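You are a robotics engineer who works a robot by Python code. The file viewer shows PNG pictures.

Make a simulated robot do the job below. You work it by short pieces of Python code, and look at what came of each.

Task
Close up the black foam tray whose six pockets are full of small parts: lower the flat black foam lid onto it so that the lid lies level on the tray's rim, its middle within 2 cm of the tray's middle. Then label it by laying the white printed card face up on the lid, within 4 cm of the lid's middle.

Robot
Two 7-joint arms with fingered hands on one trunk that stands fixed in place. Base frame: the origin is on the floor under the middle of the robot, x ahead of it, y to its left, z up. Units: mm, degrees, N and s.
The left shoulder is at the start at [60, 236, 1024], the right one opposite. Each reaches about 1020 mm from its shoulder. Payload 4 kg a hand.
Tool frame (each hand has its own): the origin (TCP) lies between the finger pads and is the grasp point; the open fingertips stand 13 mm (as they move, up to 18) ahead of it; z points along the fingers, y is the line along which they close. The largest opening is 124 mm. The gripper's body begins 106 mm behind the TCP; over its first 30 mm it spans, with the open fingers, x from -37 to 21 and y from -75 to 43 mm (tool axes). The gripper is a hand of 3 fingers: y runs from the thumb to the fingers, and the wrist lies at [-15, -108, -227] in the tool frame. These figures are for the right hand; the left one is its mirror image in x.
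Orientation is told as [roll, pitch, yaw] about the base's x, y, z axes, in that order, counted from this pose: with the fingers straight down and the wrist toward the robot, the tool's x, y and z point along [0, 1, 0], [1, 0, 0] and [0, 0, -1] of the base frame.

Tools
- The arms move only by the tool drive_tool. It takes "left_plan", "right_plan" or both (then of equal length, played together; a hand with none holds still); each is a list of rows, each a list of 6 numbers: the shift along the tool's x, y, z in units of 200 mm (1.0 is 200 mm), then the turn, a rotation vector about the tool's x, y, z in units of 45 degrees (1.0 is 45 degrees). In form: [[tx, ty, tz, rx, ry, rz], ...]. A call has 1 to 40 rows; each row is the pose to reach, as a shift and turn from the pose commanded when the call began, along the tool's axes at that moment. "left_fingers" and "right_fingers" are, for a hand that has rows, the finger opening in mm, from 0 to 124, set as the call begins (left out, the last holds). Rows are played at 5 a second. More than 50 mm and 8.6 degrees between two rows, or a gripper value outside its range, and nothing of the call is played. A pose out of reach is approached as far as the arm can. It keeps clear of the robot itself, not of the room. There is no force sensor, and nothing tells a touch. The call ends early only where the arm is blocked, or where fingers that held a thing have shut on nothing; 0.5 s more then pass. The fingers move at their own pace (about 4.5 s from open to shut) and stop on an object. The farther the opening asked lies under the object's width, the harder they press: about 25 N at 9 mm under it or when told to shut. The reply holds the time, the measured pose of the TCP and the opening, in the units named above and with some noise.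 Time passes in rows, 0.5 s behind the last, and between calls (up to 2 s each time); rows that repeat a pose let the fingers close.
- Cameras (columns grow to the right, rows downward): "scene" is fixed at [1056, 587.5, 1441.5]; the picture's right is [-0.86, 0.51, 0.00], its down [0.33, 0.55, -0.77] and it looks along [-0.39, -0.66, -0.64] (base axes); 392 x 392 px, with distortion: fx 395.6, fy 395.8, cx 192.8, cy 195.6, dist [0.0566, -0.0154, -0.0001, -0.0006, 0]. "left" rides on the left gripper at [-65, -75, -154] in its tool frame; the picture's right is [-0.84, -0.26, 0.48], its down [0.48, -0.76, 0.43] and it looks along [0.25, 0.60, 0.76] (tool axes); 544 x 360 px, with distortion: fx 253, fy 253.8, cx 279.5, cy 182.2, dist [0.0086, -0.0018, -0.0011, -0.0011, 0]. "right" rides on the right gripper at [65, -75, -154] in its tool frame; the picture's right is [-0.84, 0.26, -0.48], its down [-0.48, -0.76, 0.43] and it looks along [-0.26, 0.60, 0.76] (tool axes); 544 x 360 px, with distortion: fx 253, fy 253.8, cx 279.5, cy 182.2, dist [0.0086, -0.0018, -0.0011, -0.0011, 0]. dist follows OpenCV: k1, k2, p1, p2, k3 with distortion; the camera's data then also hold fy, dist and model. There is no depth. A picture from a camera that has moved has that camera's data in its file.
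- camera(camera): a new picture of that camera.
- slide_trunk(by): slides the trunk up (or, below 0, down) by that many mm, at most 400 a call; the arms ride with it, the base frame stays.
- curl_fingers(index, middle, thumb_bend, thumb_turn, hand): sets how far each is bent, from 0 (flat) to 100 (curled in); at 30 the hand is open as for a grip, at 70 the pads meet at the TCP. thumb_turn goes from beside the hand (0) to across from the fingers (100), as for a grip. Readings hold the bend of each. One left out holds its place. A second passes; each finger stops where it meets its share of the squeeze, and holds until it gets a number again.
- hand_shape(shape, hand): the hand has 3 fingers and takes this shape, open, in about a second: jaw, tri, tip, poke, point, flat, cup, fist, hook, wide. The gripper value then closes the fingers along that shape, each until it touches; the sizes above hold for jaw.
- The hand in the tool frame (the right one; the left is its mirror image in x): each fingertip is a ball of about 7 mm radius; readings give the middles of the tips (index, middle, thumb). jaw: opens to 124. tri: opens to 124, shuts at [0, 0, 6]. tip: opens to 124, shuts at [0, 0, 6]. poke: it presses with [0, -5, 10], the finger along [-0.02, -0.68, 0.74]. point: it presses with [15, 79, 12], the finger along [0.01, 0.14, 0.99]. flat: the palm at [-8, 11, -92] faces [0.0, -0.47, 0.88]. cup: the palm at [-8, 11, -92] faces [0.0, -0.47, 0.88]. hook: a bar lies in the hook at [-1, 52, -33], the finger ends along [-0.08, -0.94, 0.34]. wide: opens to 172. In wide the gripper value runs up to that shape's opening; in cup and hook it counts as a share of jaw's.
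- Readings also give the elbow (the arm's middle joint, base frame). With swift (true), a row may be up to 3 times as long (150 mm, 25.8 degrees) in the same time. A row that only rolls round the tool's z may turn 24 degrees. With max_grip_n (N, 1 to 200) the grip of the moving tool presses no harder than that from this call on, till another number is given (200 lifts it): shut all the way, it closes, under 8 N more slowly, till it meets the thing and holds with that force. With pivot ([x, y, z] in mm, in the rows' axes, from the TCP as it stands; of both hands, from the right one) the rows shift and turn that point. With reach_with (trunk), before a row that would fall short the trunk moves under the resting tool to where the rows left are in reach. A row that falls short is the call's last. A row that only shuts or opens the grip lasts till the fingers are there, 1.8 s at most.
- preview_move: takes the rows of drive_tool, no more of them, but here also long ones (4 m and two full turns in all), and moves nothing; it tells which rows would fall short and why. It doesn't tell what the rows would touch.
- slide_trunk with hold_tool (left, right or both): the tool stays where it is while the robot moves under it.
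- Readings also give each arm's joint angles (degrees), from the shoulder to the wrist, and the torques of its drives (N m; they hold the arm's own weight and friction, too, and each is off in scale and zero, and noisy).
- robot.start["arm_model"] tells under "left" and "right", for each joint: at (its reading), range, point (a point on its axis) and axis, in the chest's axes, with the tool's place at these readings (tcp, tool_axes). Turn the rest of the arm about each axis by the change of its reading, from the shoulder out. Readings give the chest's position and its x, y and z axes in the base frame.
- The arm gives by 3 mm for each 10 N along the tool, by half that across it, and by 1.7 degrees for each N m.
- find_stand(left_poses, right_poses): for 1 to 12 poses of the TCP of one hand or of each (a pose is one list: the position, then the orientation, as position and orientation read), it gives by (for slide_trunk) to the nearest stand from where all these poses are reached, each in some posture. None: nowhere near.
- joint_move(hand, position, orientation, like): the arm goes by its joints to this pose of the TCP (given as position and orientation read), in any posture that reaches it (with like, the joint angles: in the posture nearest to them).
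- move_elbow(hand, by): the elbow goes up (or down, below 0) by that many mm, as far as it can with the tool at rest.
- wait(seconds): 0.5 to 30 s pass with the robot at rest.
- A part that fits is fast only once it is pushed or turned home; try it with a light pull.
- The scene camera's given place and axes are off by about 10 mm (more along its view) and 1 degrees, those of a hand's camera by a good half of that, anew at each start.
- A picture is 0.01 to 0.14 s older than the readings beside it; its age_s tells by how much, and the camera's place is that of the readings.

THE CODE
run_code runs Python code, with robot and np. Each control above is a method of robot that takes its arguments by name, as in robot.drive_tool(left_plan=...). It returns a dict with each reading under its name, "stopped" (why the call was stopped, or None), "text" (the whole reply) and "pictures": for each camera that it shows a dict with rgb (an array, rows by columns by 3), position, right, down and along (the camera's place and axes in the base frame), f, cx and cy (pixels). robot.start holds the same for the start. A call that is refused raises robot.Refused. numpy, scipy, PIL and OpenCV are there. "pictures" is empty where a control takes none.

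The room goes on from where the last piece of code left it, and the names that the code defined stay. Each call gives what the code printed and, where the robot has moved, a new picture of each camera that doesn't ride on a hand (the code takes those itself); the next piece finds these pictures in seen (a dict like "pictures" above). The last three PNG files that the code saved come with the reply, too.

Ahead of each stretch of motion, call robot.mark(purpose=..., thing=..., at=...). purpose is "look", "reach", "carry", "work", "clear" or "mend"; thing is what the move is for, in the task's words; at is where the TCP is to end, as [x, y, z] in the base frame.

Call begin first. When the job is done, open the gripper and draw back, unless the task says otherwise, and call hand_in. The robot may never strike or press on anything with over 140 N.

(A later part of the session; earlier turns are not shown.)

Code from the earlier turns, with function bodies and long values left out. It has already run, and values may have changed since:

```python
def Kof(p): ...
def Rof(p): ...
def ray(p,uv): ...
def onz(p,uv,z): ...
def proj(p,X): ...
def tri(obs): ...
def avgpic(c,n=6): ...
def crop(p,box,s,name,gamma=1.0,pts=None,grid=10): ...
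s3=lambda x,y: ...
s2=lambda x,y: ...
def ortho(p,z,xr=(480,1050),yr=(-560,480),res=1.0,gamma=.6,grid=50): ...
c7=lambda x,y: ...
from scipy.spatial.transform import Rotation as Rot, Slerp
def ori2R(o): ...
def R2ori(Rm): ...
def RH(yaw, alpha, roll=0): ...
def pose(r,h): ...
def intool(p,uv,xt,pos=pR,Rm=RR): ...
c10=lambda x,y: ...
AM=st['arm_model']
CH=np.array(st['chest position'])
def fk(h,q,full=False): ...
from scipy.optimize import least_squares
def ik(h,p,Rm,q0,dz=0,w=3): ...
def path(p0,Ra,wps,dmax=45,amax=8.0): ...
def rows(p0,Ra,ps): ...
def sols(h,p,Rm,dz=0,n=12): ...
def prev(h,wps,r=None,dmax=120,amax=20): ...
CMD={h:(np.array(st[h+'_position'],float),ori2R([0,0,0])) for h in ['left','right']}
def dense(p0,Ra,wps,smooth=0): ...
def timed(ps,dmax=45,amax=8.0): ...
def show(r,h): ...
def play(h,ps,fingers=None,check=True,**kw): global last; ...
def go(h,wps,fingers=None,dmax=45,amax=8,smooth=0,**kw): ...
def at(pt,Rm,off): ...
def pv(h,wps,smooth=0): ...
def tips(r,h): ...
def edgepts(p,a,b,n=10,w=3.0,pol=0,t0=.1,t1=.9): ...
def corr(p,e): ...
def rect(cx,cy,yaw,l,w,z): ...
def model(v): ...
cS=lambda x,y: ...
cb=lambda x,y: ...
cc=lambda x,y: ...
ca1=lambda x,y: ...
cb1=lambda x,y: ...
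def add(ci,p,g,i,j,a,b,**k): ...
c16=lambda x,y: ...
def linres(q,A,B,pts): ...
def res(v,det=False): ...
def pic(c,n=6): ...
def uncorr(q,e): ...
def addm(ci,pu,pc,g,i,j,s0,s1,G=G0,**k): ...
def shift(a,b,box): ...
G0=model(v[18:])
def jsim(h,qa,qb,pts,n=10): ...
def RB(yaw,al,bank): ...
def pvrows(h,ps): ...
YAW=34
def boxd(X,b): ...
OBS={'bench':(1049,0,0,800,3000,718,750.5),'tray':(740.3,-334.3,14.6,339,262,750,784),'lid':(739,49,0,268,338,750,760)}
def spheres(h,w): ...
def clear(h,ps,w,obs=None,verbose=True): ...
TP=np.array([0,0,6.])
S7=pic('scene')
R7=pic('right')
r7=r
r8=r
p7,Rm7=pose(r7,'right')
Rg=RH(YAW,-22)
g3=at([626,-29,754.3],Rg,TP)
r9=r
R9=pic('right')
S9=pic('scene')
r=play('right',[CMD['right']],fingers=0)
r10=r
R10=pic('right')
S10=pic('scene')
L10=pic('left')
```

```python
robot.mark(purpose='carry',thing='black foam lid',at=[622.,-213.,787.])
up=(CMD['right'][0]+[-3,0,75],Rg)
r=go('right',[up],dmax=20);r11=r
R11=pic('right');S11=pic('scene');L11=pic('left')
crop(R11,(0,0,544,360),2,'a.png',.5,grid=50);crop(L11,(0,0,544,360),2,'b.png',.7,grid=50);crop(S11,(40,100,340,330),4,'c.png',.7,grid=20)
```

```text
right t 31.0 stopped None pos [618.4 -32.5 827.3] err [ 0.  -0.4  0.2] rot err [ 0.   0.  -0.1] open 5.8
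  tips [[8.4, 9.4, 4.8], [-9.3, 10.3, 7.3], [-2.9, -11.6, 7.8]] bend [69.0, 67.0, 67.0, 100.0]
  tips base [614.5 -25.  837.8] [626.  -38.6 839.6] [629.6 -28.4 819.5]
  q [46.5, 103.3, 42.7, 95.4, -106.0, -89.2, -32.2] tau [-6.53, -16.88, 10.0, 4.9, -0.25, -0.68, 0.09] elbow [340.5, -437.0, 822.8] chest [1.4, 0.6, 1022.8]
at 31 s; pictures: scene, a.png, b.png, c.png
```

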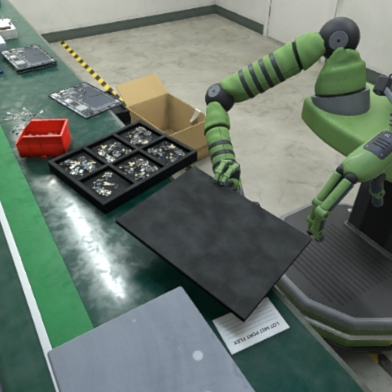

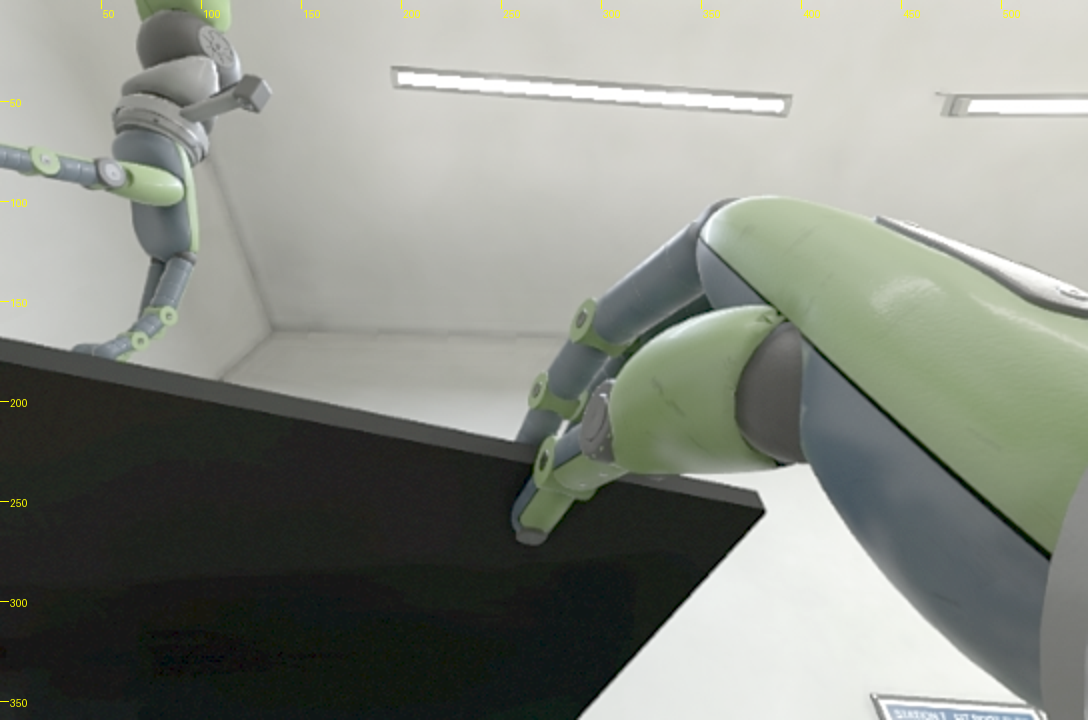

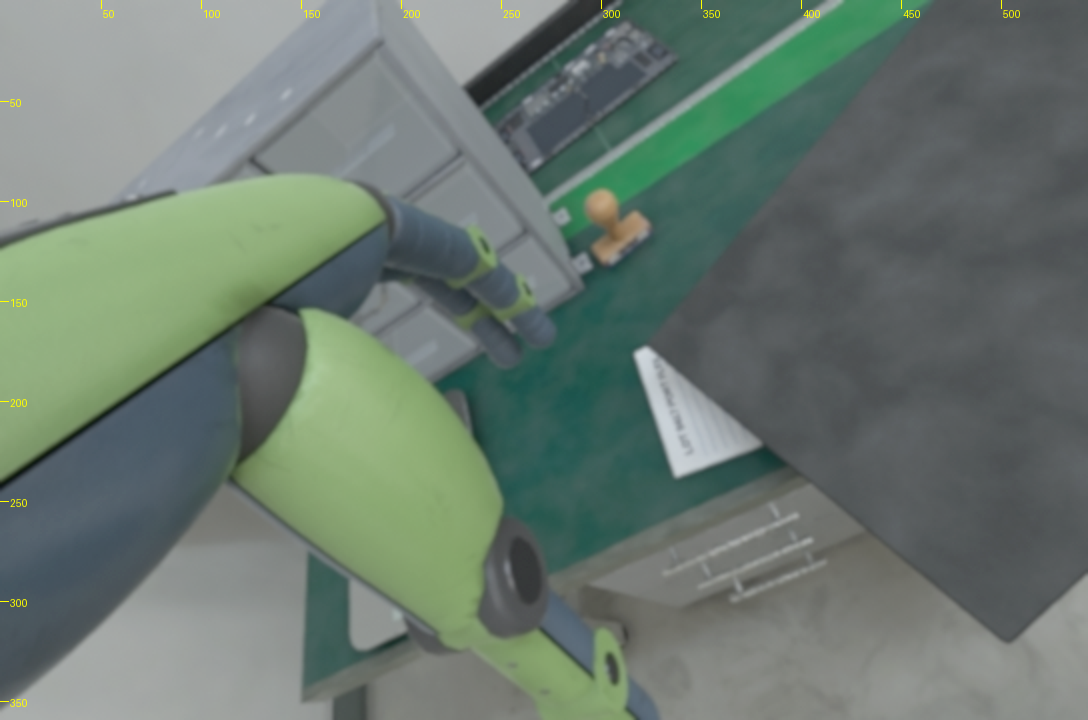

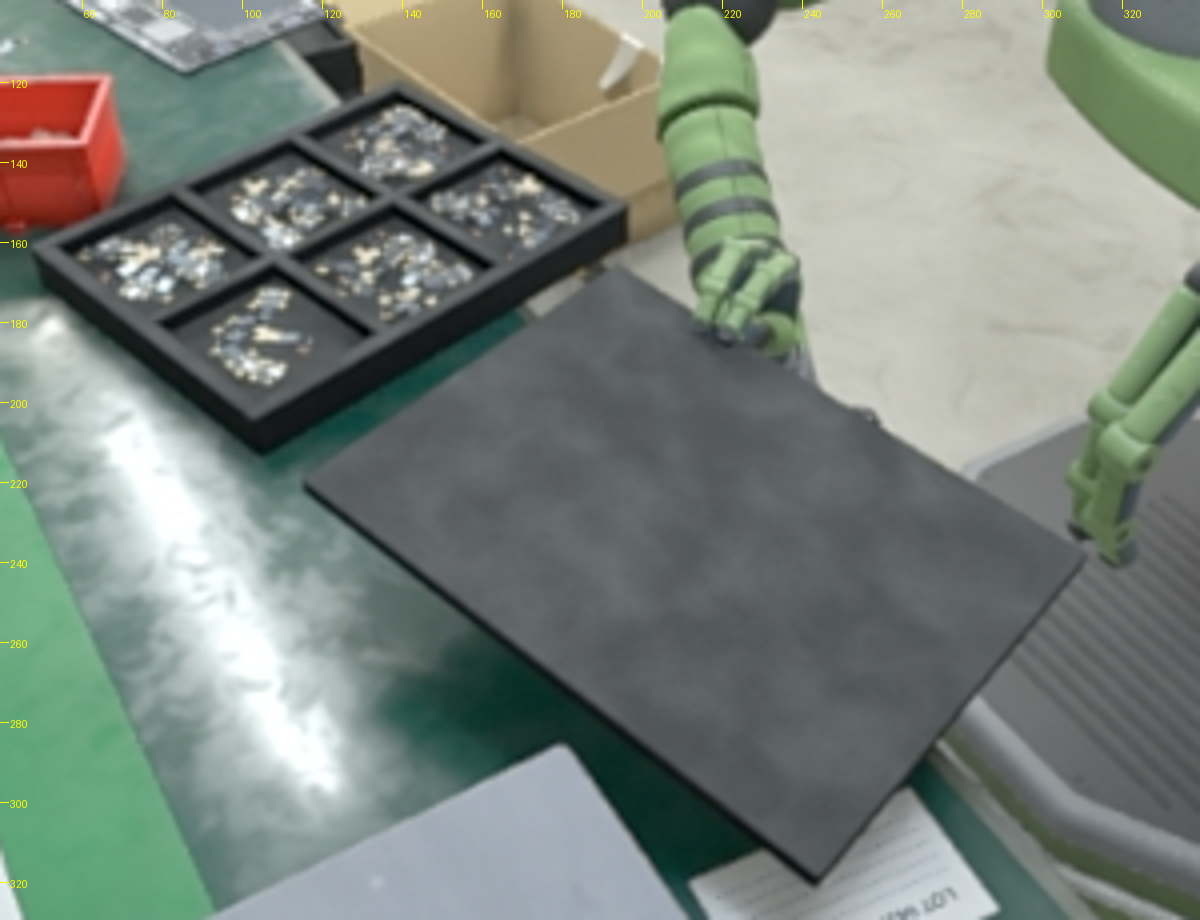

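```python
LID=np.vstack([rect(0,0,0,268,337.5,0),rect(0,0,0,268,337.5,-9.4)])
def lidpts(x): return LID@Rot.from_euler('xyz',x[3:],degrees=True).as_matrix().T+x[:3]
def fitlid(obs,x0):
    f=lambda x:np.concatenate([proj(p,lidpts(x)[i])[0]-uv for p,i,uv in obs])
    s=least_squares(f,x0);print(s.x,s.fun);print(lidpts(s.x)[4:]);return s.x
c4=lambda x,y:(40+x/4-.5,100+y/4-.5)
xl=fitlid([(S11,0,c4(614,264)),(S11,1,c4(1086,553)),(S11,2,c4(818,876)),(S11,3,c4(304,481)),(L11,1,s2(1009,641)),(L11,2,s2(647,344)),(R11,0,s2(757,492)),(R11,4,s2(765,512))],np.array([740,49,830,0,0,10.]))
a=seen['scene']['rgb'].astype(float).mean(2)-S11['rgb'].astype(float).mean(2);print(np.abs(a[160:330,110:315]).max())
```

```text
[708.8  85.9 827.5  -7.8  -1.6  19.9] [-0.1 -0.3 -0.2 -0.5 -0.2  0.2 -1.8 -0.4 -0.5  1.1  0.1  0.2 -0.1  0.2  0.3 -0. ]
[[ 639.7 -118.2  837.3]
 [ 527.3  196.7  791.4]
 [ 779.2  287.8  799.1]
 [ 891.7  -27.1  844.9]]
3.333333333333343
at 31 s; pictures: none, as the robot has not moved
```

```python
def inlid(x,X): return (np.array(X)-x[:3])@Rot.from_euler('xyz',x[3:],degrees=True).as_matrix()
print(inlid(xl,tips(r11,'right')));print(inlid(np.array([741,49,760,0,0,0.]),tips(r10,'right')))
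TC=np.array([740.3,-334.3]);TY=14.6;TU=np.array([np.cos(np.radians(TY)),np.sin(np.radians(TY)),0]);TV=np.array([-TU[1],TU[0],0])
def handfor(x,hp,xt):
    Ra=Rot.from_euler('xyz',x[3:],degrees=True).as_matrix();Rb=Rot.from_euler('xyz',xt[3:],degrees=True).as_matrix();D=Rb@Ra.T
    return (np.array(xt[:3])+D@(hp[0]-x[:3]),D@hp[1])
def tgt(u,vv,dz,dyaw=0): return np.r_[np.r_[TC,793.5+dz]+u*TU+vv*TV,0,0,TY-90+dyaw]
hp=pose(r11,'right')
for dy in[0,8,15]:
    W=[handfor(xl,hp,np.array([725,20,850,0,0,0.])),handfor(xl,hp,tgt(0,34,50,dy)),handfor(xl,hp,tgt(0,34,0,dy)),handfor(xl,hp,tgt(-10,64,0,dy))]
    print(dy,W[2][0],R2ori(W[2][1]),pvrows('right',path(*CMD['right'],W,45,8)))
    q=np.array(r11['right_joint angles'])
    for p,Rm in W:
        q,e=ik('right',np.array(p),Rm,q);print('    ',q,round(e,1))
    clear('right',W[2:],6,{k:OBS[k] for k in['bench','tray']})
```

```text
[[-126.1  -73.4    4. ]
 [-119.8  -90.2    3.3]
 [-113.5  -79.2  -15.7]]
[[-125.   -72.     4.6]
 [-114.4  -86.     4.8]
 [-111.1  -74.2  -13.9]]
0 [ 622.4 -200.5  785.9] [160.  -66.4 137.2] right hand would fall short: row 11, 12, 13, 14, 15, 16 (row 11: joint 2, 6 at its end (1 is at the shoulder); short by 12.0 mm and 7.0 degrees; the last pose is in reach
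     [ 46.9 107.6  42.6 102.5 -98.6 -99.3 -54. ] 0.0
     [  45.3  118.    60.7   86.6 -103.8 -115.  -108.9] 38.1
     [  47.7  118.    56.5   85.  -102.1 -115.  -105.2] 65.0
     [  47.   118.    54.5   87.8 -103.9 -115.  -109.5] 74.3
{'wrist': (99, 'bench', 0), 'flange': (52, 'bench', 0), 'cam': (32, 'bench', 0), 'palm': (39, 'bench', 0), 'thMCP': (20, 'bench', 0), 'thIP': (16, 'bench', 0), 'th': (11, 'tray', 0), 'ix': (25, 'tray', 0), 'mi': (21, 'tray', 0)}
8 [ 609.5 -216.7  785.9] [160.  -66.4 145.2] right hand would fall short: row 12, 13, 14, 15 (row 12: joint 2, 6 at its end (1 is at the shoulder); short by 17.0 mm and 8.0 degrees; another posture of the arm reache
     [ 46.9 107.6  42.6 102.5 -98.6 -99.3 -54. ] 0.0
     [  49.5  118.    58.1   90.5 -104.4 -115.  -102.2] 16.9
     [  51.7  118.    54.1   88.3 -102.9 -115.   -98.1] 43.1
     [  51.1  118.    52.    91.2 -104.6 -115.  -102.4] 52.7
{'wrist': (123, 'bench', 0), 'flange': (77, 'bench', 0), 'cam': (45, 'bench', 0), 'palm': (65, 'bench', 0), 'thMCP': (39, 'bench', 0), 'thIP': (11, 'tray', 0), 'th': (-1, 'tray', 0), 'ix': (16, 'tray', 0), 'mi': (9, 'tray', 0)}
15 [ 600.  -232.2  785.9] [160.  -66.4 152.2] right hand would fall short: row 12, 13, 14 (row 12: joint 2, 6 at its end (1 is at the shoulder); short by 10.0 mm and 1.0 degrees; another posture of the arm reaches th
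     [ 46.9 107.6  42.6 102.5 -98.6 -99.3 -54. ] 0.0
     [  53.5  118.    56.2   93.3 -105.1 -114.1  -95.7] 0.1
     [  55.1  118.    52.2   90.1 -103.7 -115.   -91.4] 22.8
     [  54.5  118.    50.    93.2 -105.3 -115.   -95.8] 32.4
{'wrist': (143, 'bench', 0), 'flange': (98, 'bench', 0), 'cam': (64, 'bench', 0), 'palm': (71, 'tray', 0), 'thMCP': (31, 'tray', 0), 'thIP': (-1, 'tray', 0), 'th': (-13, 'tray', 0), 'ix': (8, 'tray', 0), 'mi': (5, 'tray', 0)}
at 31 s; pictures: scene
```

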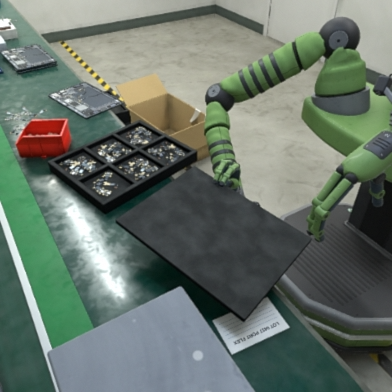

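```python
W=[handfor(xl,hp,np.array([725,20,850,0,0,0.])),handfor(xl,hp,tgt(0,31,50)),handfor(xl,hp,tgt(0,31,0)),handfor(xl,hp,tgt(-15,61,0))]
print(robot.preview_move(right_plan=rows(*CMD['right'],path(*CMD['right'],W,45,8)))['text'])
print(robot.find_stand(right_poses=[[*map(float,p),*map(float,R2ori(Rm))] for p,Rm in W])['text'])
for dz in[-100,-150,-200,-250,-300,-380]:
    q=np.array(r11['right_joint angles']);print(dz)
    for p,Rm in [hp]+W:
        q,e=ik('right',np.array(p),Rm,q,dz);print('    ',q,round(e,1),fk('right',q,True)[2][3]+CH+[0,0,dz])
    print('  left',ik('left',*CMD['left'],np.array(AM['left']['at']),dz))
```

```text
right hand would fall short: row 11, 12, 13, 14, 15, 16 (row 11: joint 2, 6 at its end (1 is at the shoulder); short by 11.0 mm and 6.0 degrees; the last pose is in reach with the trunk moved by -50.0 mm; with reach_with the robot looks for a place from which the rows are in reach)
right fingertips at the last pose, as now bent (base frame): [[606.0, -176.0, 798.0], [592.0, -186.0, 798.0], [603.0, -189.0, 779.0]]
by: -100.0
-100
     [ 45.   93.7  46.8 107.4 -97.3 -85.7 -37.7] 0.0 [ 360.4 -461.2  786.7]
     [ 46.6 100.9  49.8 114.8 -92.4 -93.4 -61.4] 0.0 [ 347.6 -445.2  741.5]
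     [  41.2  115.7   68.2   91.9 -104.5 -113.1 -116.2] 0.1 [ 350.  -363.8  680.3]
     [  42.7  118.    65.3   87.9 -105.1 -115.  -112. ] 9.8 [ 337.6 -360.8  664.8]
     [  42.4  118.    62.9   91.6 -107.  -115.  -116.9] 18.8 [ 337.6 -359.1  664.1]
  left (array([-25.8,   5.9, -25.9, 102.5, -23.9,  36.3,   8.9]), np.float64(0.00015417430408155316))
-150
     [ 45.3  90.1  51.  112.4 -93.3 -82.3 -39.9] 0.0 [ 362.1 -472.2  761. ]
     [ 46.   97.9  54.3 119.6 -88.  -90.7 -64.9] 0.0 [ 355.2 -452.5  713.3]
     [  40.3  112.7   71.1   96.7 -102.7 -109.8 -120.3] 0.1 [ 361.1 -372.1  649. ]
     [  41.2  115.7   68.2   91.9 -104.5 -113.1 -116.2] 0.1 [ 350.  -363.8  630.2]
     [  39.8  116.7   66.7   94.1 -106.9 -114.2 -120.7] 0.1 [ 351.6 -352.9  626.8]
  left (array([-30.7,   5.1, -28.7,  96.3, -22.3,  43.7,   7.4]), np.float64(8.190031834559526e-05))
-200
     [ 45.4  86.8  55.7 116.5 -88.6 -79.1 -41.8] 0.0 [ 363.5 -480.7  735.5]
     [ 45.2  95.   59.4 123.6 -82.9 -88.2 -68.1] 0.0 [ 362.9 -457.3  685.7]
     [  39.   109.8   74.5  100.6 -100.3 -106.6 -124.1] 0.0 [ 373.  -377.4  619.2]
     [  40.3  112.7   71.1   96.7 -102.7 -109.8 -120.3] 0.1 [ 361.1 -372.1  599. ]
     [  38.7  113.7   69.7   98.9 -105.  -110.8 -124.8] 0.1 [ 363.9 -360.3  595.8]
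  left (array([-36.1,   5.4, -32.6,  88.9, -20.5,  51.1,   5.6]), np.float64(0.0002988385658131494))
-250
     [ 45.3  83.5  60.8 119.6 -83.3 -76.  -43.6] 0.0 [ 364.6 -487.   710.3]
     [ 44.1  92.2  65.  126.6 -77.2 -85.9 -71.2] 0.0 [ 370.6 -459.9  659. ]
     [  37.3  106.9   78.4  103.4  -97.5 -103.5 -127.5] 0.0 [ 385.1 -379.8  590.8]
     [  39.   109.8   74.5  100.6 -100.3 -106.6 -124.1] 0.0 [ 373.  -377.4  569.2]
     [  37.2  110.8   73.2  102.7 -102.5 -107.6 -128.5] 0.0 [ 376.5 -364.5  566.2]
  left (array([-42.2,   7.1, -38.6,  80.4, -17.4,  58.4,   3. ]), np.float64(0.0007709081558386815))
-300
     [ 44.9  80.3  66.2 121.7 -77.5 -73.2 -45.2] 0.0 [ 365.5 -491.1  686. ]
     [ 42.7  89.4  71.  128.5 -70.8 -83.8 -74.1] 0.0 [ 378.3 -460.4  633.3]
     [  35.3  104.1   82.4  105.3  -94.2 -100.5 -130.6] 0.0 [ 397.1 -379.7  564. ]
     [  37.3  106.9   78.4  103.4  -97.5 -103.5 -127.5] 0.0 [ 385.1 -379.8  540.8]
     [  35.4  107.9   77.2  105.6  -99.5 -104.4 -131.9] 0.0 [ 389.3 -366.   538.1]
  left (array([-47.9,  10.7, -46.5,  70.1, -12. ,  65.9,  -1.1]), np.float64(0.0019047127088310245))
-380
     [ 43.9  74.8  74.8 123.1 -67.5 -69.1 -47.2] 0.0 [ 365.6 -493.7  650.6]
     [ 40.   84.8  80.8 129.5 -60.  -80.8 -78.2] 0.0 [ 389.3 -457.6  595.7]
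     [  31.6   99.3   89.2  106.4  -88.3  -96.  -134.8] 0.0 [ 415.6 -375.3  525.1]
     [  34.   102.3   85.   106.   -92.   -98.8 -132.3] 0.0 [ 404.2 -378.6  498.7]
     [  31.9  103.3   84.   108.2  -93.9  -99.7 -136.6] 0.0 [ 409.2 -363.5  496.4]
  left (array([-42.2,  19.4, -49.1,  47.2,  -1.4,  81.2,  -7.1]), np.float64(0.012160610523249021))
at 31 s; pictures: scene
```

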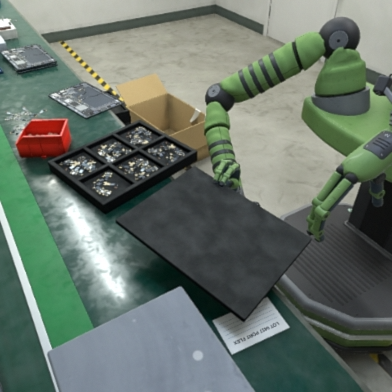

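```python
def fitlid_edges(x0,views,iters=(5,3,2)):
    x=np.array(x0,float)
    for w in iters:
        ob=[];X=lidpts(x)
        for p,i,j,s0,s1 in views:
            a,b=proj(p,[X[i]+(X[j]-X[i])*s0,X[i]+(X[j]-X[i])*s1]);ob.append((p,i,j,edgepts(p,a,b,w=w,t0=0,t1=1)))
        f=lambda x:np.concatenate([linres(p,lidpts(x)[i],lidpts(x)[j],pts) for p,i,j,pts in ob])
        s=least_squares(f,x,loss='soft_l1',f_scale=.5);x=s.x
    print(x,np.median(np.abs(s.fun)));return x
xa=np.array([740,35,850,0,0,-2.])
r=go('right',[handfor(xl,hp,xa)],dmax=25,amax=6);r12=r
R12=pic('right');S12=pic('scene');L12=pic('left')
crop(R12,(0,0,544,360),2,'a.png',.5,grid=50,pts=proj(R12,lidpts(xa)[[0,4]]));crop(L12,(0,0,544,360),2,'b.png',.7,grid=50,pts=proj(L12,lidpts(xa)[:4]));crop(S12,(40,100,340,330),4,'c.png',.7,grid=20,pts=proj(S12,lidpts(xa)[:4]))
```

```text
right t 32.7 stopped None pos [612.3 -40.7 842.2] err [ 0.2  0.2 -0.2] rot err [ 0.3 -0.2 -0. ] open 6.8
  tips [[7.7, 10.2, 5.0], [-10.3, 8.5, 6.0], [0.9, -10.9, 8.4]] bend [68.0, 68.0, 67.0, 100.0]
  tips base [611.8 -34.6 854.5] [617.  -51.5 850.8] [623.5 -36.4 835.4]
  q [46.0, 111.4, 46.4, 100.1, -99.6, -96.4, -56.1] tau [-6.28, -14.0, 9.7, 5.52, -0.75, -0.44, 0.04] elbow [334.6, -402.1, 782.6] chest [1.4, 0.8, 1023.5]
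at 33 s; pictures: scene, a.png, b.png, c.png
```

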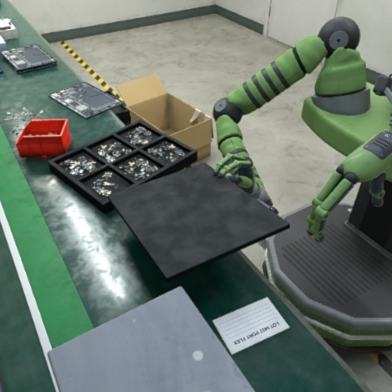

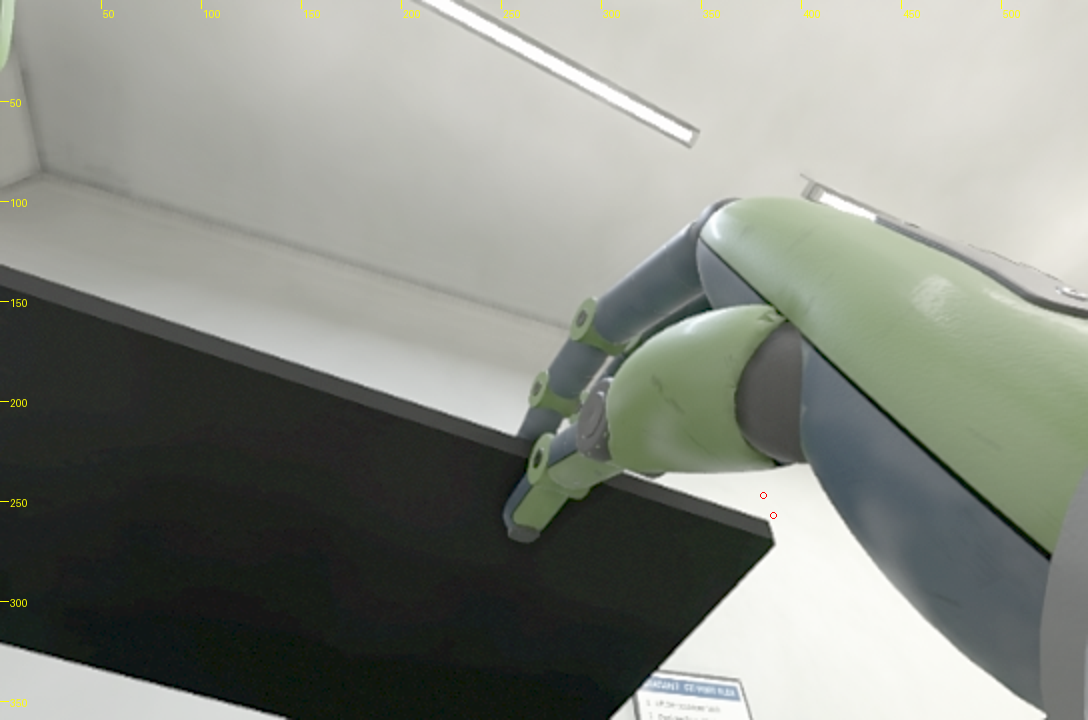

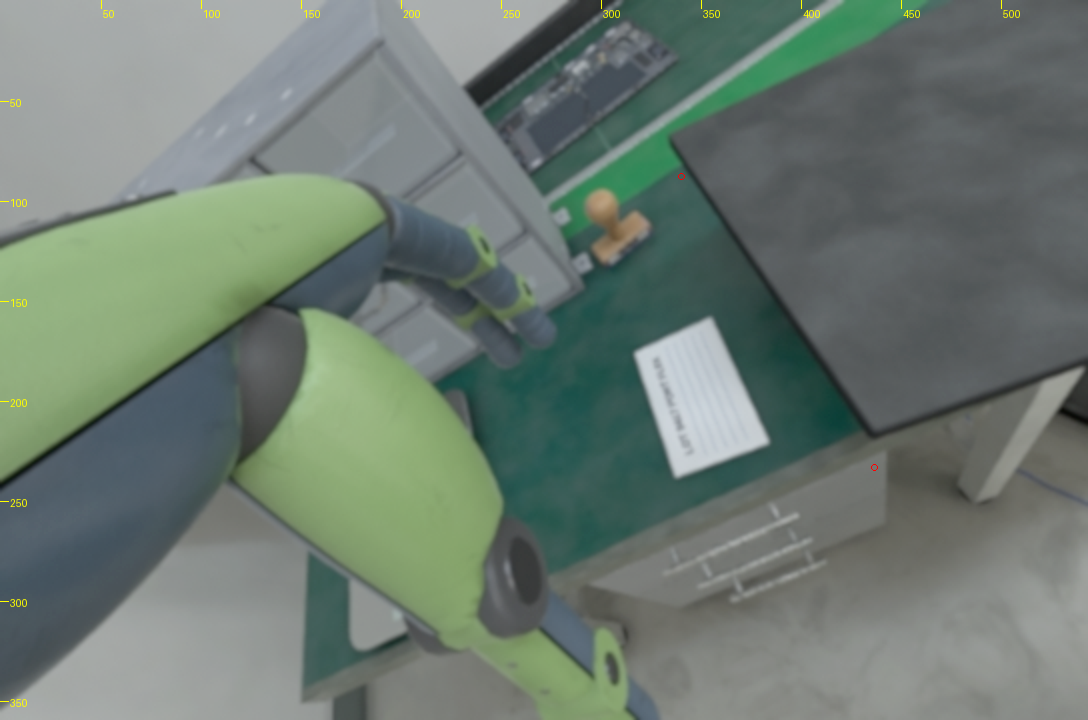

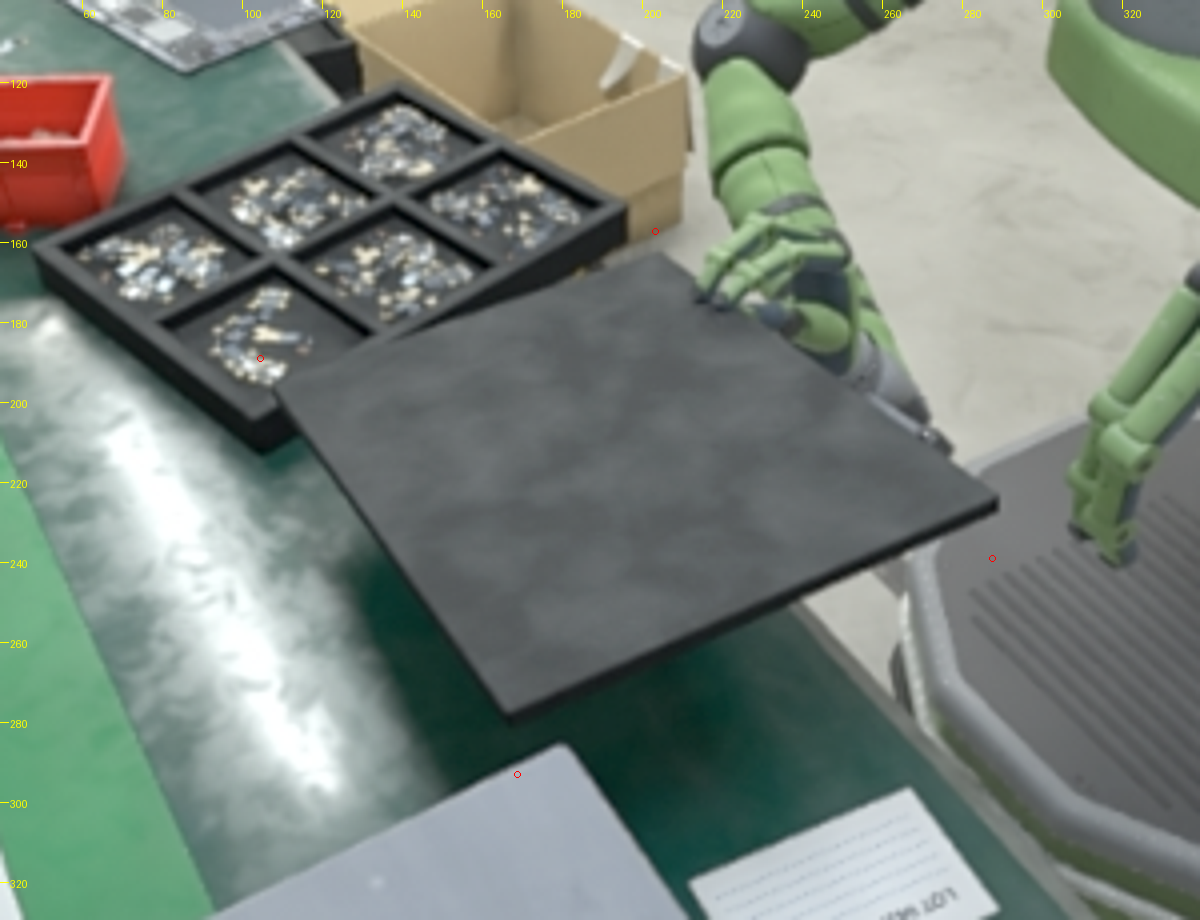

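```python
xl=fitlid([(S12,0,c4(656,251)),(S12,1,c4(999,497)),(S12,2,c4(508,714)),(S12,3,c4(271,385)),(L12,1,s2(874,433)),(L12,2,s2(669,135)),(R12,0,s2(768,521)),(R12,4,s2(775,544))],xa)
print(inlid(xl,tips(r12,'right')))
a=seen['scene']['rgb'].astype(float).mean(2)-S12['rgb'].astype(float).mean(2);print(np.abs(a[160:330,110:315]).max())
hp=pose(r12,'right')
W=[handfor(xl,hp,tgt(0,31,55)),handfor(xl,hp,tgt(0,31,0)),handfor(xl,hp,tgt(-10,61,0))]
print(W[1][0],robot.preview_move(right_plan=rows(*CMD['right'],path(*CMD['right'],W,45,8)))['text'])
```

```text
[741.1  35.4 863.3   9.9   1.1  -2.2] [ 0.4 -0.1  0.3 -0.7 -0.4  0.2 -1.1 -0.1 -0.4  0.2 -0.5  0.2  0.5  0.5  0.2 -0.5]
[[ 600.2 -123.9  827.6]
 [ 614.1  208.3  885.5]
 [ 881.8  198.   880.5]
 [ 867.9 -134.2  822.6]]
[[-126.3  -75.8    1.9]
 [-120.4  -92.8    1.2]
 [-114.2  -80.3  -16.5]]
3.333333333333343
[ 619.7 -204.1  784.3] right hand would fall short: row 11, 12, 13 (row 11: joint 2, 6 at its end (1 is at the shoulder); short by 27.0 mm and 0.0 degrees; another posture of the arm reaches the last pose; with reach_with the robot looks for a place from which the rows are in reach)
right fingertips at the last pose, as now bent (base frame): [[609.0, -175.0, 796.0], [594.0, -185.0, 796.0], [606.0, -188.0, 778.0]]
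at 33 s; pictures: scene
```

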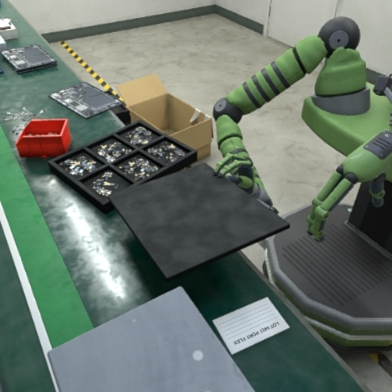

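```python
r=robot.slide_trunk(by=-180,hold_tool='both');show(r,'right');show(r,'left');r13=r;print(r['text'][:300])
R13=pic('right');S13=pic('scene');L13=pic('left')
crop(R13,(0,0,544,360),2,'a.png',.5,grid=50,pts=proj(R13,lidpts(xl)[[0,4]]));crop(L13,(0,0,544,360),2,'b.png',.7,grid=50,pts=proj(L13,lidpts(xl)[:4]));crop(S13,(40,100,340,330),4,'c.png',.7,grid=20,pts=proj(S13,lidpts(xl)[:4]))
```

```text
right t 35.9 stopped None pos [612.7 -40.6 842.7] err [0.6 0.3 0.3] rot err [0.1 0.  0. ] open 7.2
  tips [[6.3, 10.2, 5.1], [-10.3, 8.5, 6.0], [0.9, -10.9, 8.4]] bend [68.0, 68.0, 67.0, 100.0]
  tips base [612.6 -35.8 854.8] [617.4 -51.4 851.3] [623.9 -36.3 836. ]
  q [43.8, 101.0, 60.8, 119.2, -86.1, -85.9, -70.0] tau [-6.44, -16.36, 10.72, 4.95, -0.73, -0.16, -0.01] elbow [362.1, -430.1, 671.3] chest [2.1, 1.0, 843.0]
left t 35.9 stopped None pos [608.7 316.  999.2] err [-0.9  0.7  0.1] rot err [ 0.1 -0.1 -0. ] open 123.8
  tips [[-8.7, 69.2, 5.1], [9.0, 69.5, 4.5], [0.3, -68.9, 2.3]] bend [30.0, 30.0, 30.0, 98.0]
  tips base [677.9 307.3 994. ] [678.2 325.  994.6] [539.8 316.3 997. ]
  q [0.5, 4.1, 6.4, 92.0, -26.4, 49.7, 10.0] tau [-5.22, -11.62, 3.42, -8.78, 0.13, -0.97, 0.11] elbow [127.0, 364.8, 1214.2] chest [2.1, 1.0, 843.0]
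time_s: 35.9
left_position: [608.7, 316.0, 999.2]
left_orientation: [-0.1, 0.1, 0.0]
left_opening: 123.8
left_shape: jaw
left_bend: [30.0, 30.0, 30.0, 98.0]
left_fingertips: [[-8.7, 69.2, 5.1], [9.0, 69.5, 4.5], [0.3, -68.9, 2.3]]
left_joint angles: [0.5, 4.1, 6.4, 92.0, -26.4, 49.7, 10.0]
left_join
at 36 s; pictures: scene, a.png, b.png, c.png
```

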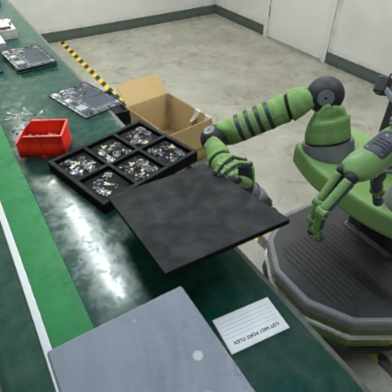

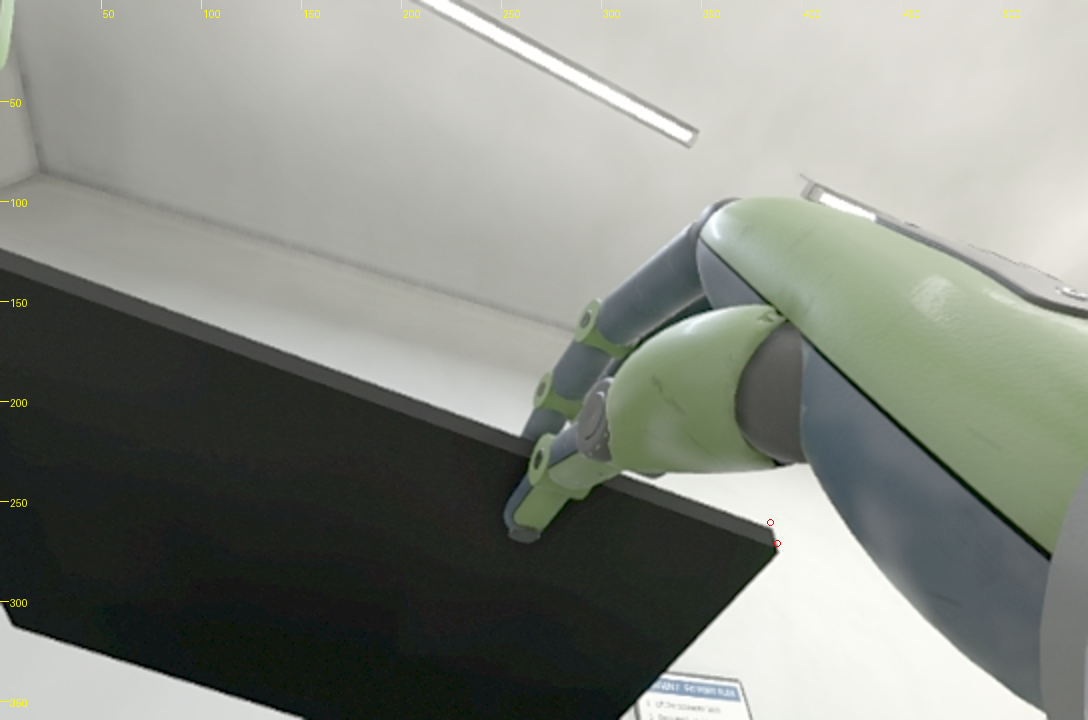

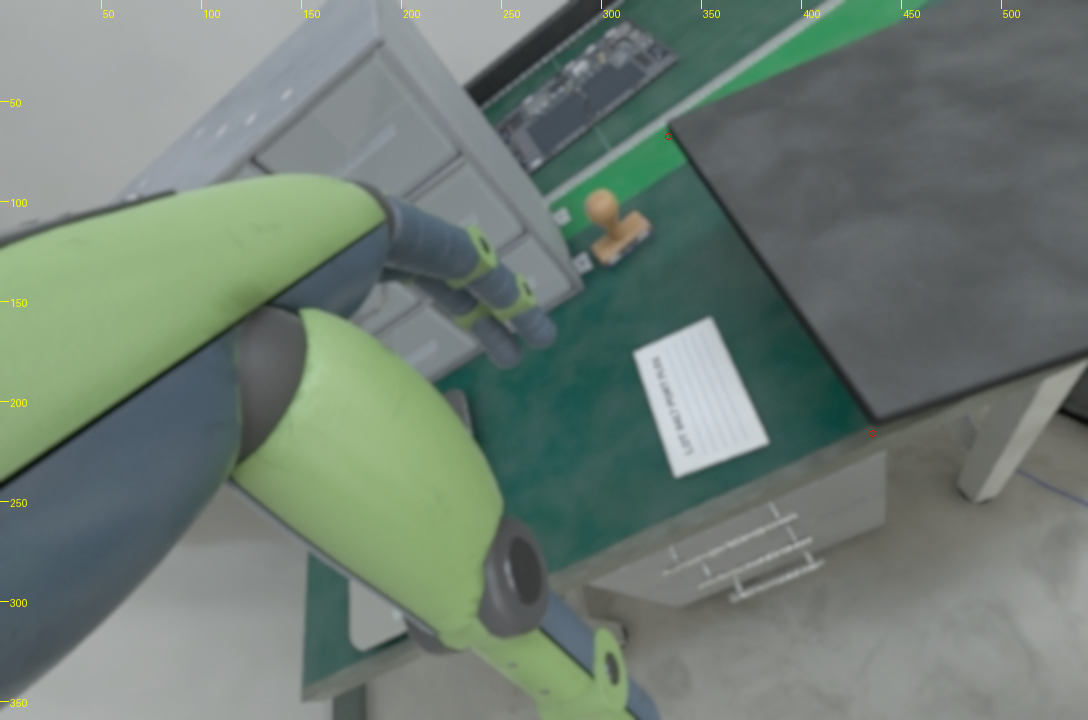

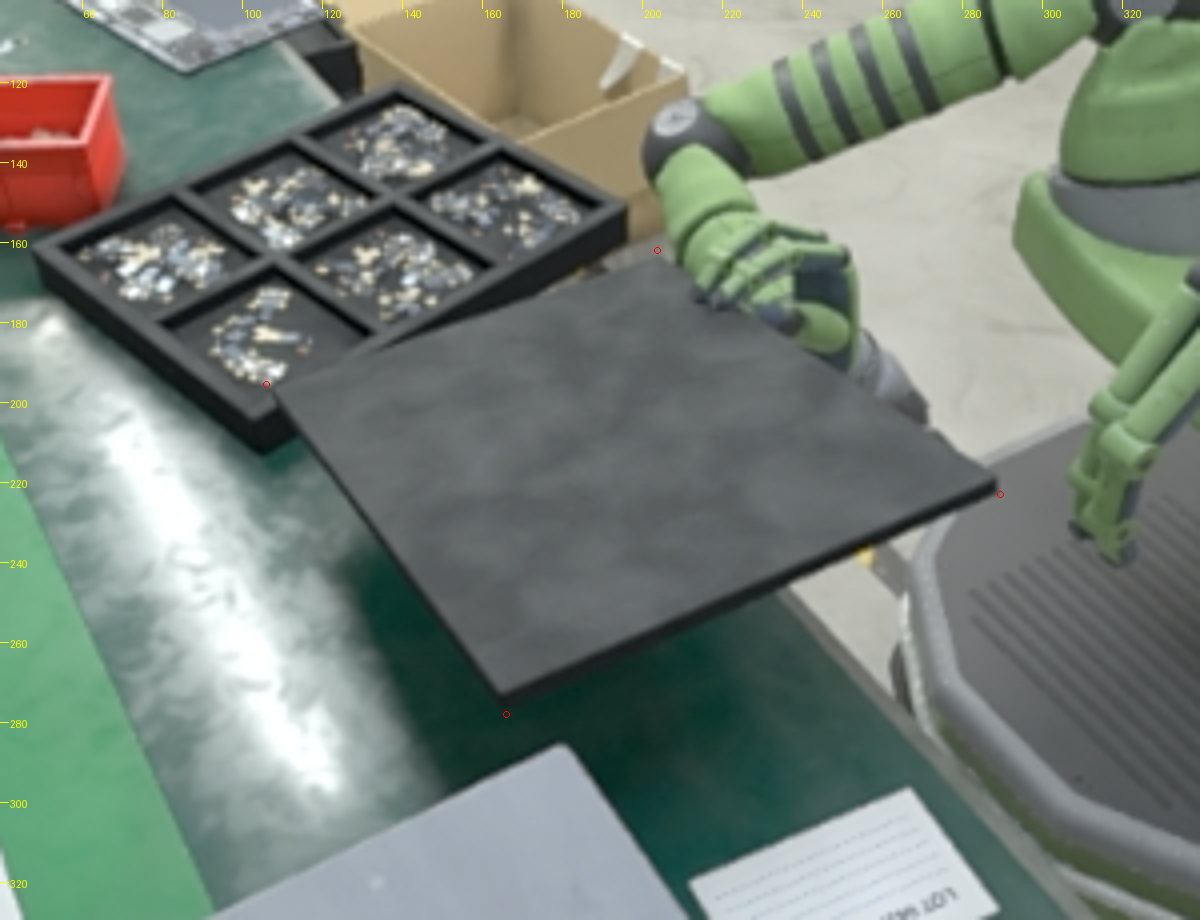

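```python
xl=fitlid([(S13,0,c4(656,257)),(S13,1,c4(997,481)),(S13,2,c4(501,695)),(S13,3,c4(272,389)),(L13,1,s2(876,421)),(L13,2,s2(670,119)),(R13,0,s2(771,528)),(R13,4,s2(778,552)),(R13,6,s2(11,625))],xl)
print(inlid(xl,tips(r13,'right')))
hp=pose(r13,'right')
xa=tgt(0,31,68);xa[3]=2
ps=timed(dense(*CMD['right'],[handfor(xl,hp,xa)]),30,6.5)
rel=(lidpts(xl)-hp[0])@hp[1]
print([round(float((rel@Rm.T+p)[:,2].min())) for p,Rm in ps])
clear('right',ps,6,{k:OBS[k] for k in['bench','tray']})
t=pvrows('right',ps+path(*ps[-1],[handfor(xl,hp,tgt(0,31,0)),handfor(xl,hp,tgt(-10,65,0))]));print(t)
if 'every' in t:
    r=play('right',ps);r14=r
    R14=pic('right');S14=pic('scene')
    crop(R14,(0,0,544,360),2,'a.png',.5,grid=50,pts=proj(R14,lidpts(xa)[[0,4,6,7]]));crop(S14,(20,80,240,230),6,'c.png',.7,grid=20,pts=proj(S14,lidpts(xa)[:4]))
```

```text
[741.5  34.2 867.4  12.3   0.8  -2.5] [ 0.6 -0.4  0.5 -1.1 -0.4 -0.5 -1.2 -0.4 -0.6  0.1 -2.   0.7  0.9  0.7  0.2 -0.6  0.2  0.5]
[[ 600.  -122.7  824.2]
 [ 615.2  206.7  896.1]
 [ 882.9  195.2  892.2]
 [ 867.8 -134.2  820.3]]
[[-125.7  -76.8    2. ]
 [-120.   -92.6    2. ]
 [-114.   -80.8  -16.2]]
[820, 820, 821, 822, 823, 825, 827, 830, 833, 837, 841, 844, 846]
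{'wrist': (87, 'bench', 12), 'flange': (58, 'bench', 12), 'cam': (7, 'bench', 12), 'palm': (61, 'bench', 12), 'thMCP': (53, 'bench', 12), 'thIP': (38, 'tray', 12), 'th': (52, 'tray', 12), 'ix': (74, 'tray', 12), 'mi': (73, 'tray', 12)}
every row is in reach
right t 39.0 stopped None pos [ 618.9 -203.8  851. ] err [-1.   0.5  1.2] rot err [-0.1 -0.1  0.1] open 6.9
  tips [[6.3, 10.2, 5.1], [-10.3, 8.5, 6.0], [-0.3, -11.2, 8.1]] bend [68.0, 68.0, 67.0, 100.0]
  tips base [ 625.4 -201.6  862.1] [ 611.5 -210.9  861.4] [ 624.  -214.1  843.4]
  q [42.3, 107.2, 71.1, 108.4, -93.6, -103.2, -131.6] tau [-6.93, -16.9, 10.27, 4.92, -0.76, 0.4, 0.0] elbow [362.5, -403.9, 643.7] chest [1.7, 0.1, 842.8]
at 39 s; pictures: scene, a.png, c.png
```

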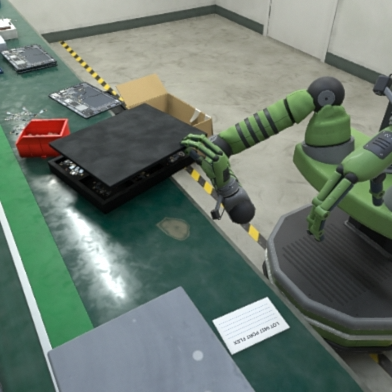

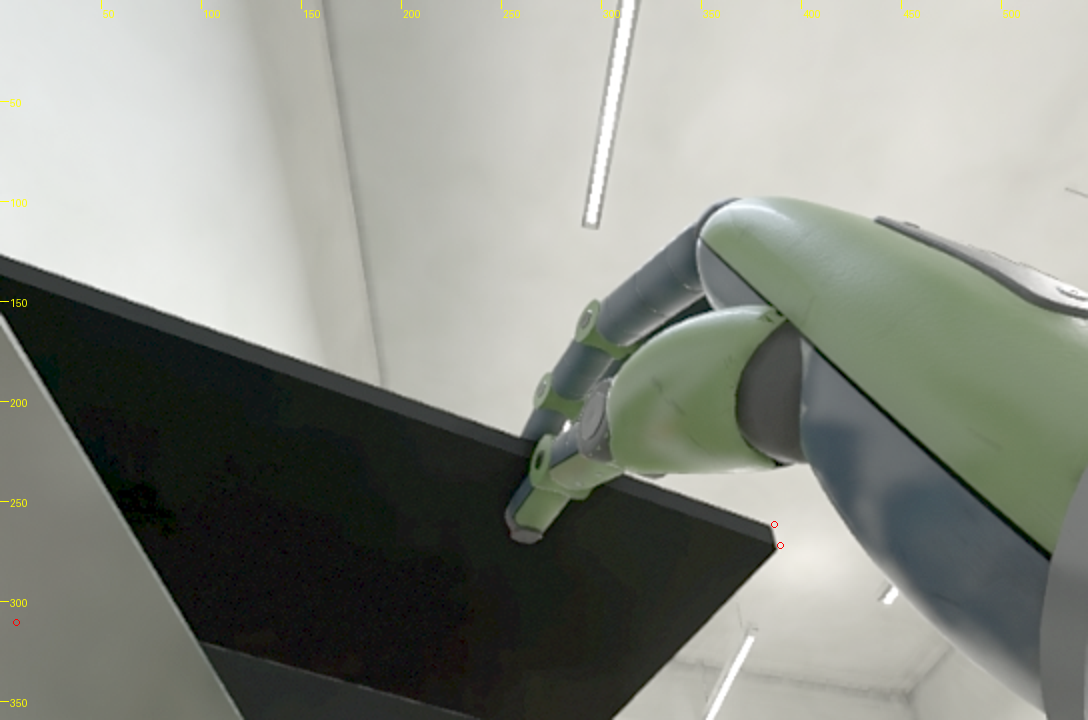

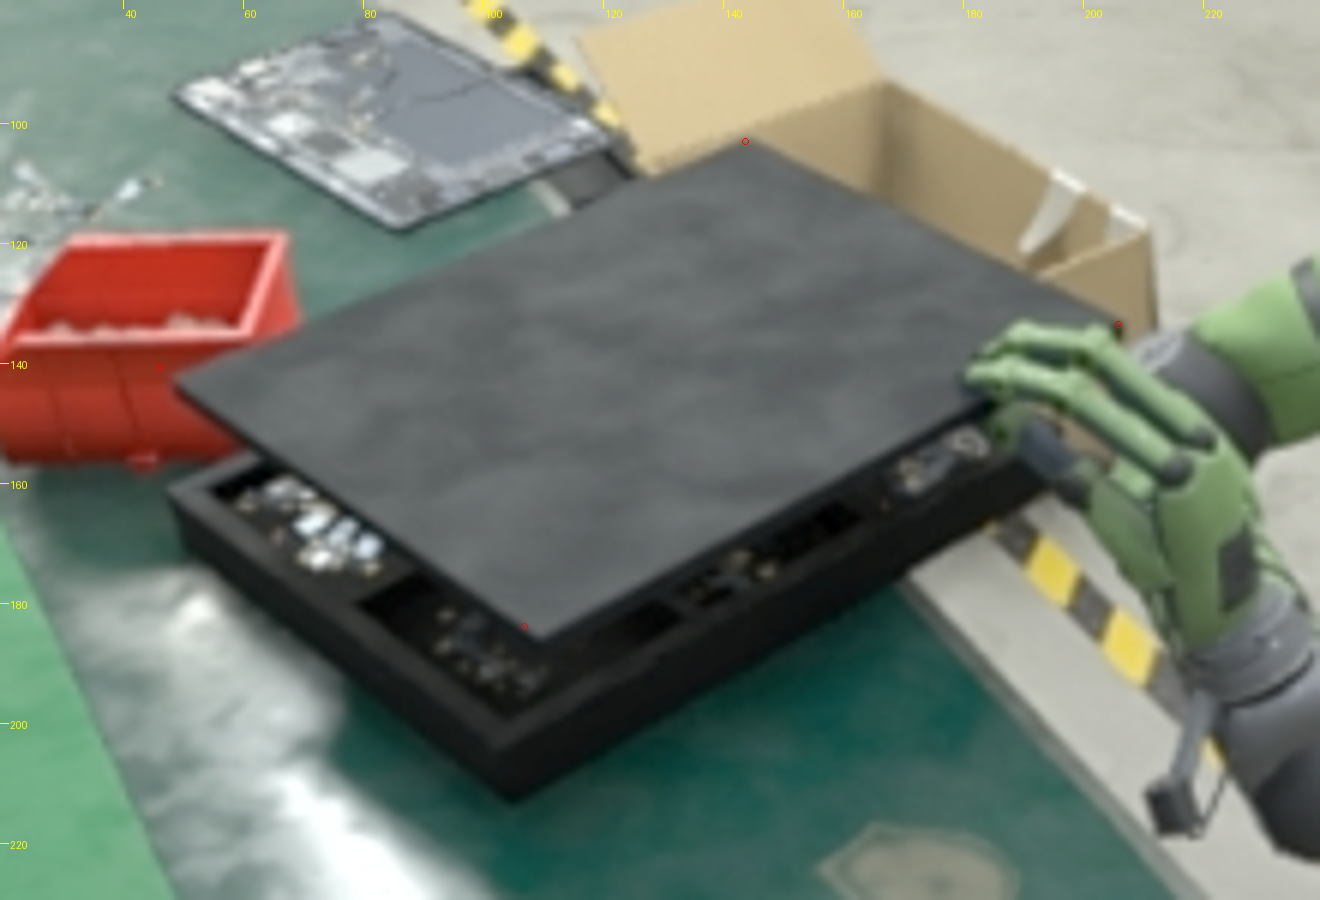

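```python
c6=lambda x,y:(20+x/6-.5,80+y/6-.5)
xl=fitlid([(S14,0,c6(1122,325)),(S14,1,c6(539,640)),(S14,2,c6(171,379)),(S14,3,c6(749,137)),(R14,0,s2(771,526)),(R14,4,s2(777,549))],xa)
xl=fitlid_edges(xl,[(S14,0,1,.35,.95),(S14,1,2,.05,.95),(S14,2,3,.05,.95),(S14,3,0,.05,.9),(R14,0,1,.35,.7),(R14,0,1,.02,.15),(R14,4,7,.03,.5)],(2,1.5))
print(lidpts(xl)[4:]);print(inlid(xl,tips(r14,'right')));print(R14['position'])
hp=pose(r14,'right')
xt=tgt(0,32,1.0)
w=handfor(xl,hp,xt);print(w[0],np.degrees(Rot.from_matrix(hp[1].T@w[1]).as_rotvec()))
ps=timed(dense(*CMD['right'],[w]),14,6.5);clear('right',ps,6,{k:OBS[k] for k in['bench','tray']})
```

```text
[ 732.7 -305.9  858.1    0.4   -0.2  -75.2] [-0.9 -0.6 -1.9  0.3 -1.6  0.4 -1.2 -0.   0.7  0.4  0.8 -0.5]
[[ 535.4 -219.4  846.9]
 [ 861.7 -133.3  849.4]
 [ 930.1 -392.4  850.4]
 [ 603.8 -478.6  847.9]]
[ 731.8 -304.5  859.2    0.5   -0.4  -74.8] 0.26326257990333124
[[ 533.8 -219.6  847.4]
 [ 859.4 -130.9  850.3]
 [ 929.9 -389.5  852.2]
 [ 604.3 -478.2  849.3]]
[[-127.3  -75.6    4.4]
 [-121.9  -91.4    3.9]
 [-115.6  -80.3  -14.4]]
[611.9 -71.4 722.4]
[ 620.4 -201.3  787.9] [ 0.5 -0.5 -0.6]
{'wrist': (90, 'bench', 0), 'flange': (58, 'bench', 0), 'cam': (9, 'bench', 0), 'palm': (52, 'bench', 2), 'thMCP': (31, 'bench', 4), 'thIP': (22, 'tray', 2), 'th': (10, 'tray', 4), 'ix': (25, 'tray', 5), 'mi': (22, 'tray', 5)}
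at 39 s; pictures: none, as the robot has not moved
```

```python
w=handfor(xl,hp,tgt(0,31,1.0));w=(w[0]-[0,0,1.2],w[1])
r=go('right',[w],dmax=14);r15=r
R15=pic('right');S15=pic('scene');xa=tgt(0,31,1)
crop(R15,(0,0,544,360),2,'a.png',.5,grid=50,pts=proj(R15,np.vstack([lidpts(xa)[[0,4]],G0['tt'][:2],G0['tb'][:2]])));crop(S15,(20,80,240,230),6,'c.png',.6,grid=20,pts=proj(S15,lidpts(xa)[:4]))
```

```text
right t 40.8 stopped None pos [ 620.6 -201.7  787.3] err [-0.1  0.6  0.6] rot err [-0.1 -0.1  0. ] open 6.9
  tips [[6.3, 10.2, 5.1], [-10.3, 8.5, 6.0], [-0.3, -11.2, 8.1]] bend [68.0, 68.0, 67.0, 100.0]
  tips base [ 627.2 -199.6  798.3] [ 613.2 -208.8  797.8] [ 625.5 -212.1  779.6]
  q [43.4, 110.8, 66.4, 102.9, -97.0, -107.2, -127.5] tau [-6.57, -15.92, 9.42, 5.71, -0.67, 0.32, 0.0] elbow [351.5, -394.1, 620.4] chest [1.7, 0.1, 842.8]
at 41 s; pictures: scene, a.png, c.png
```

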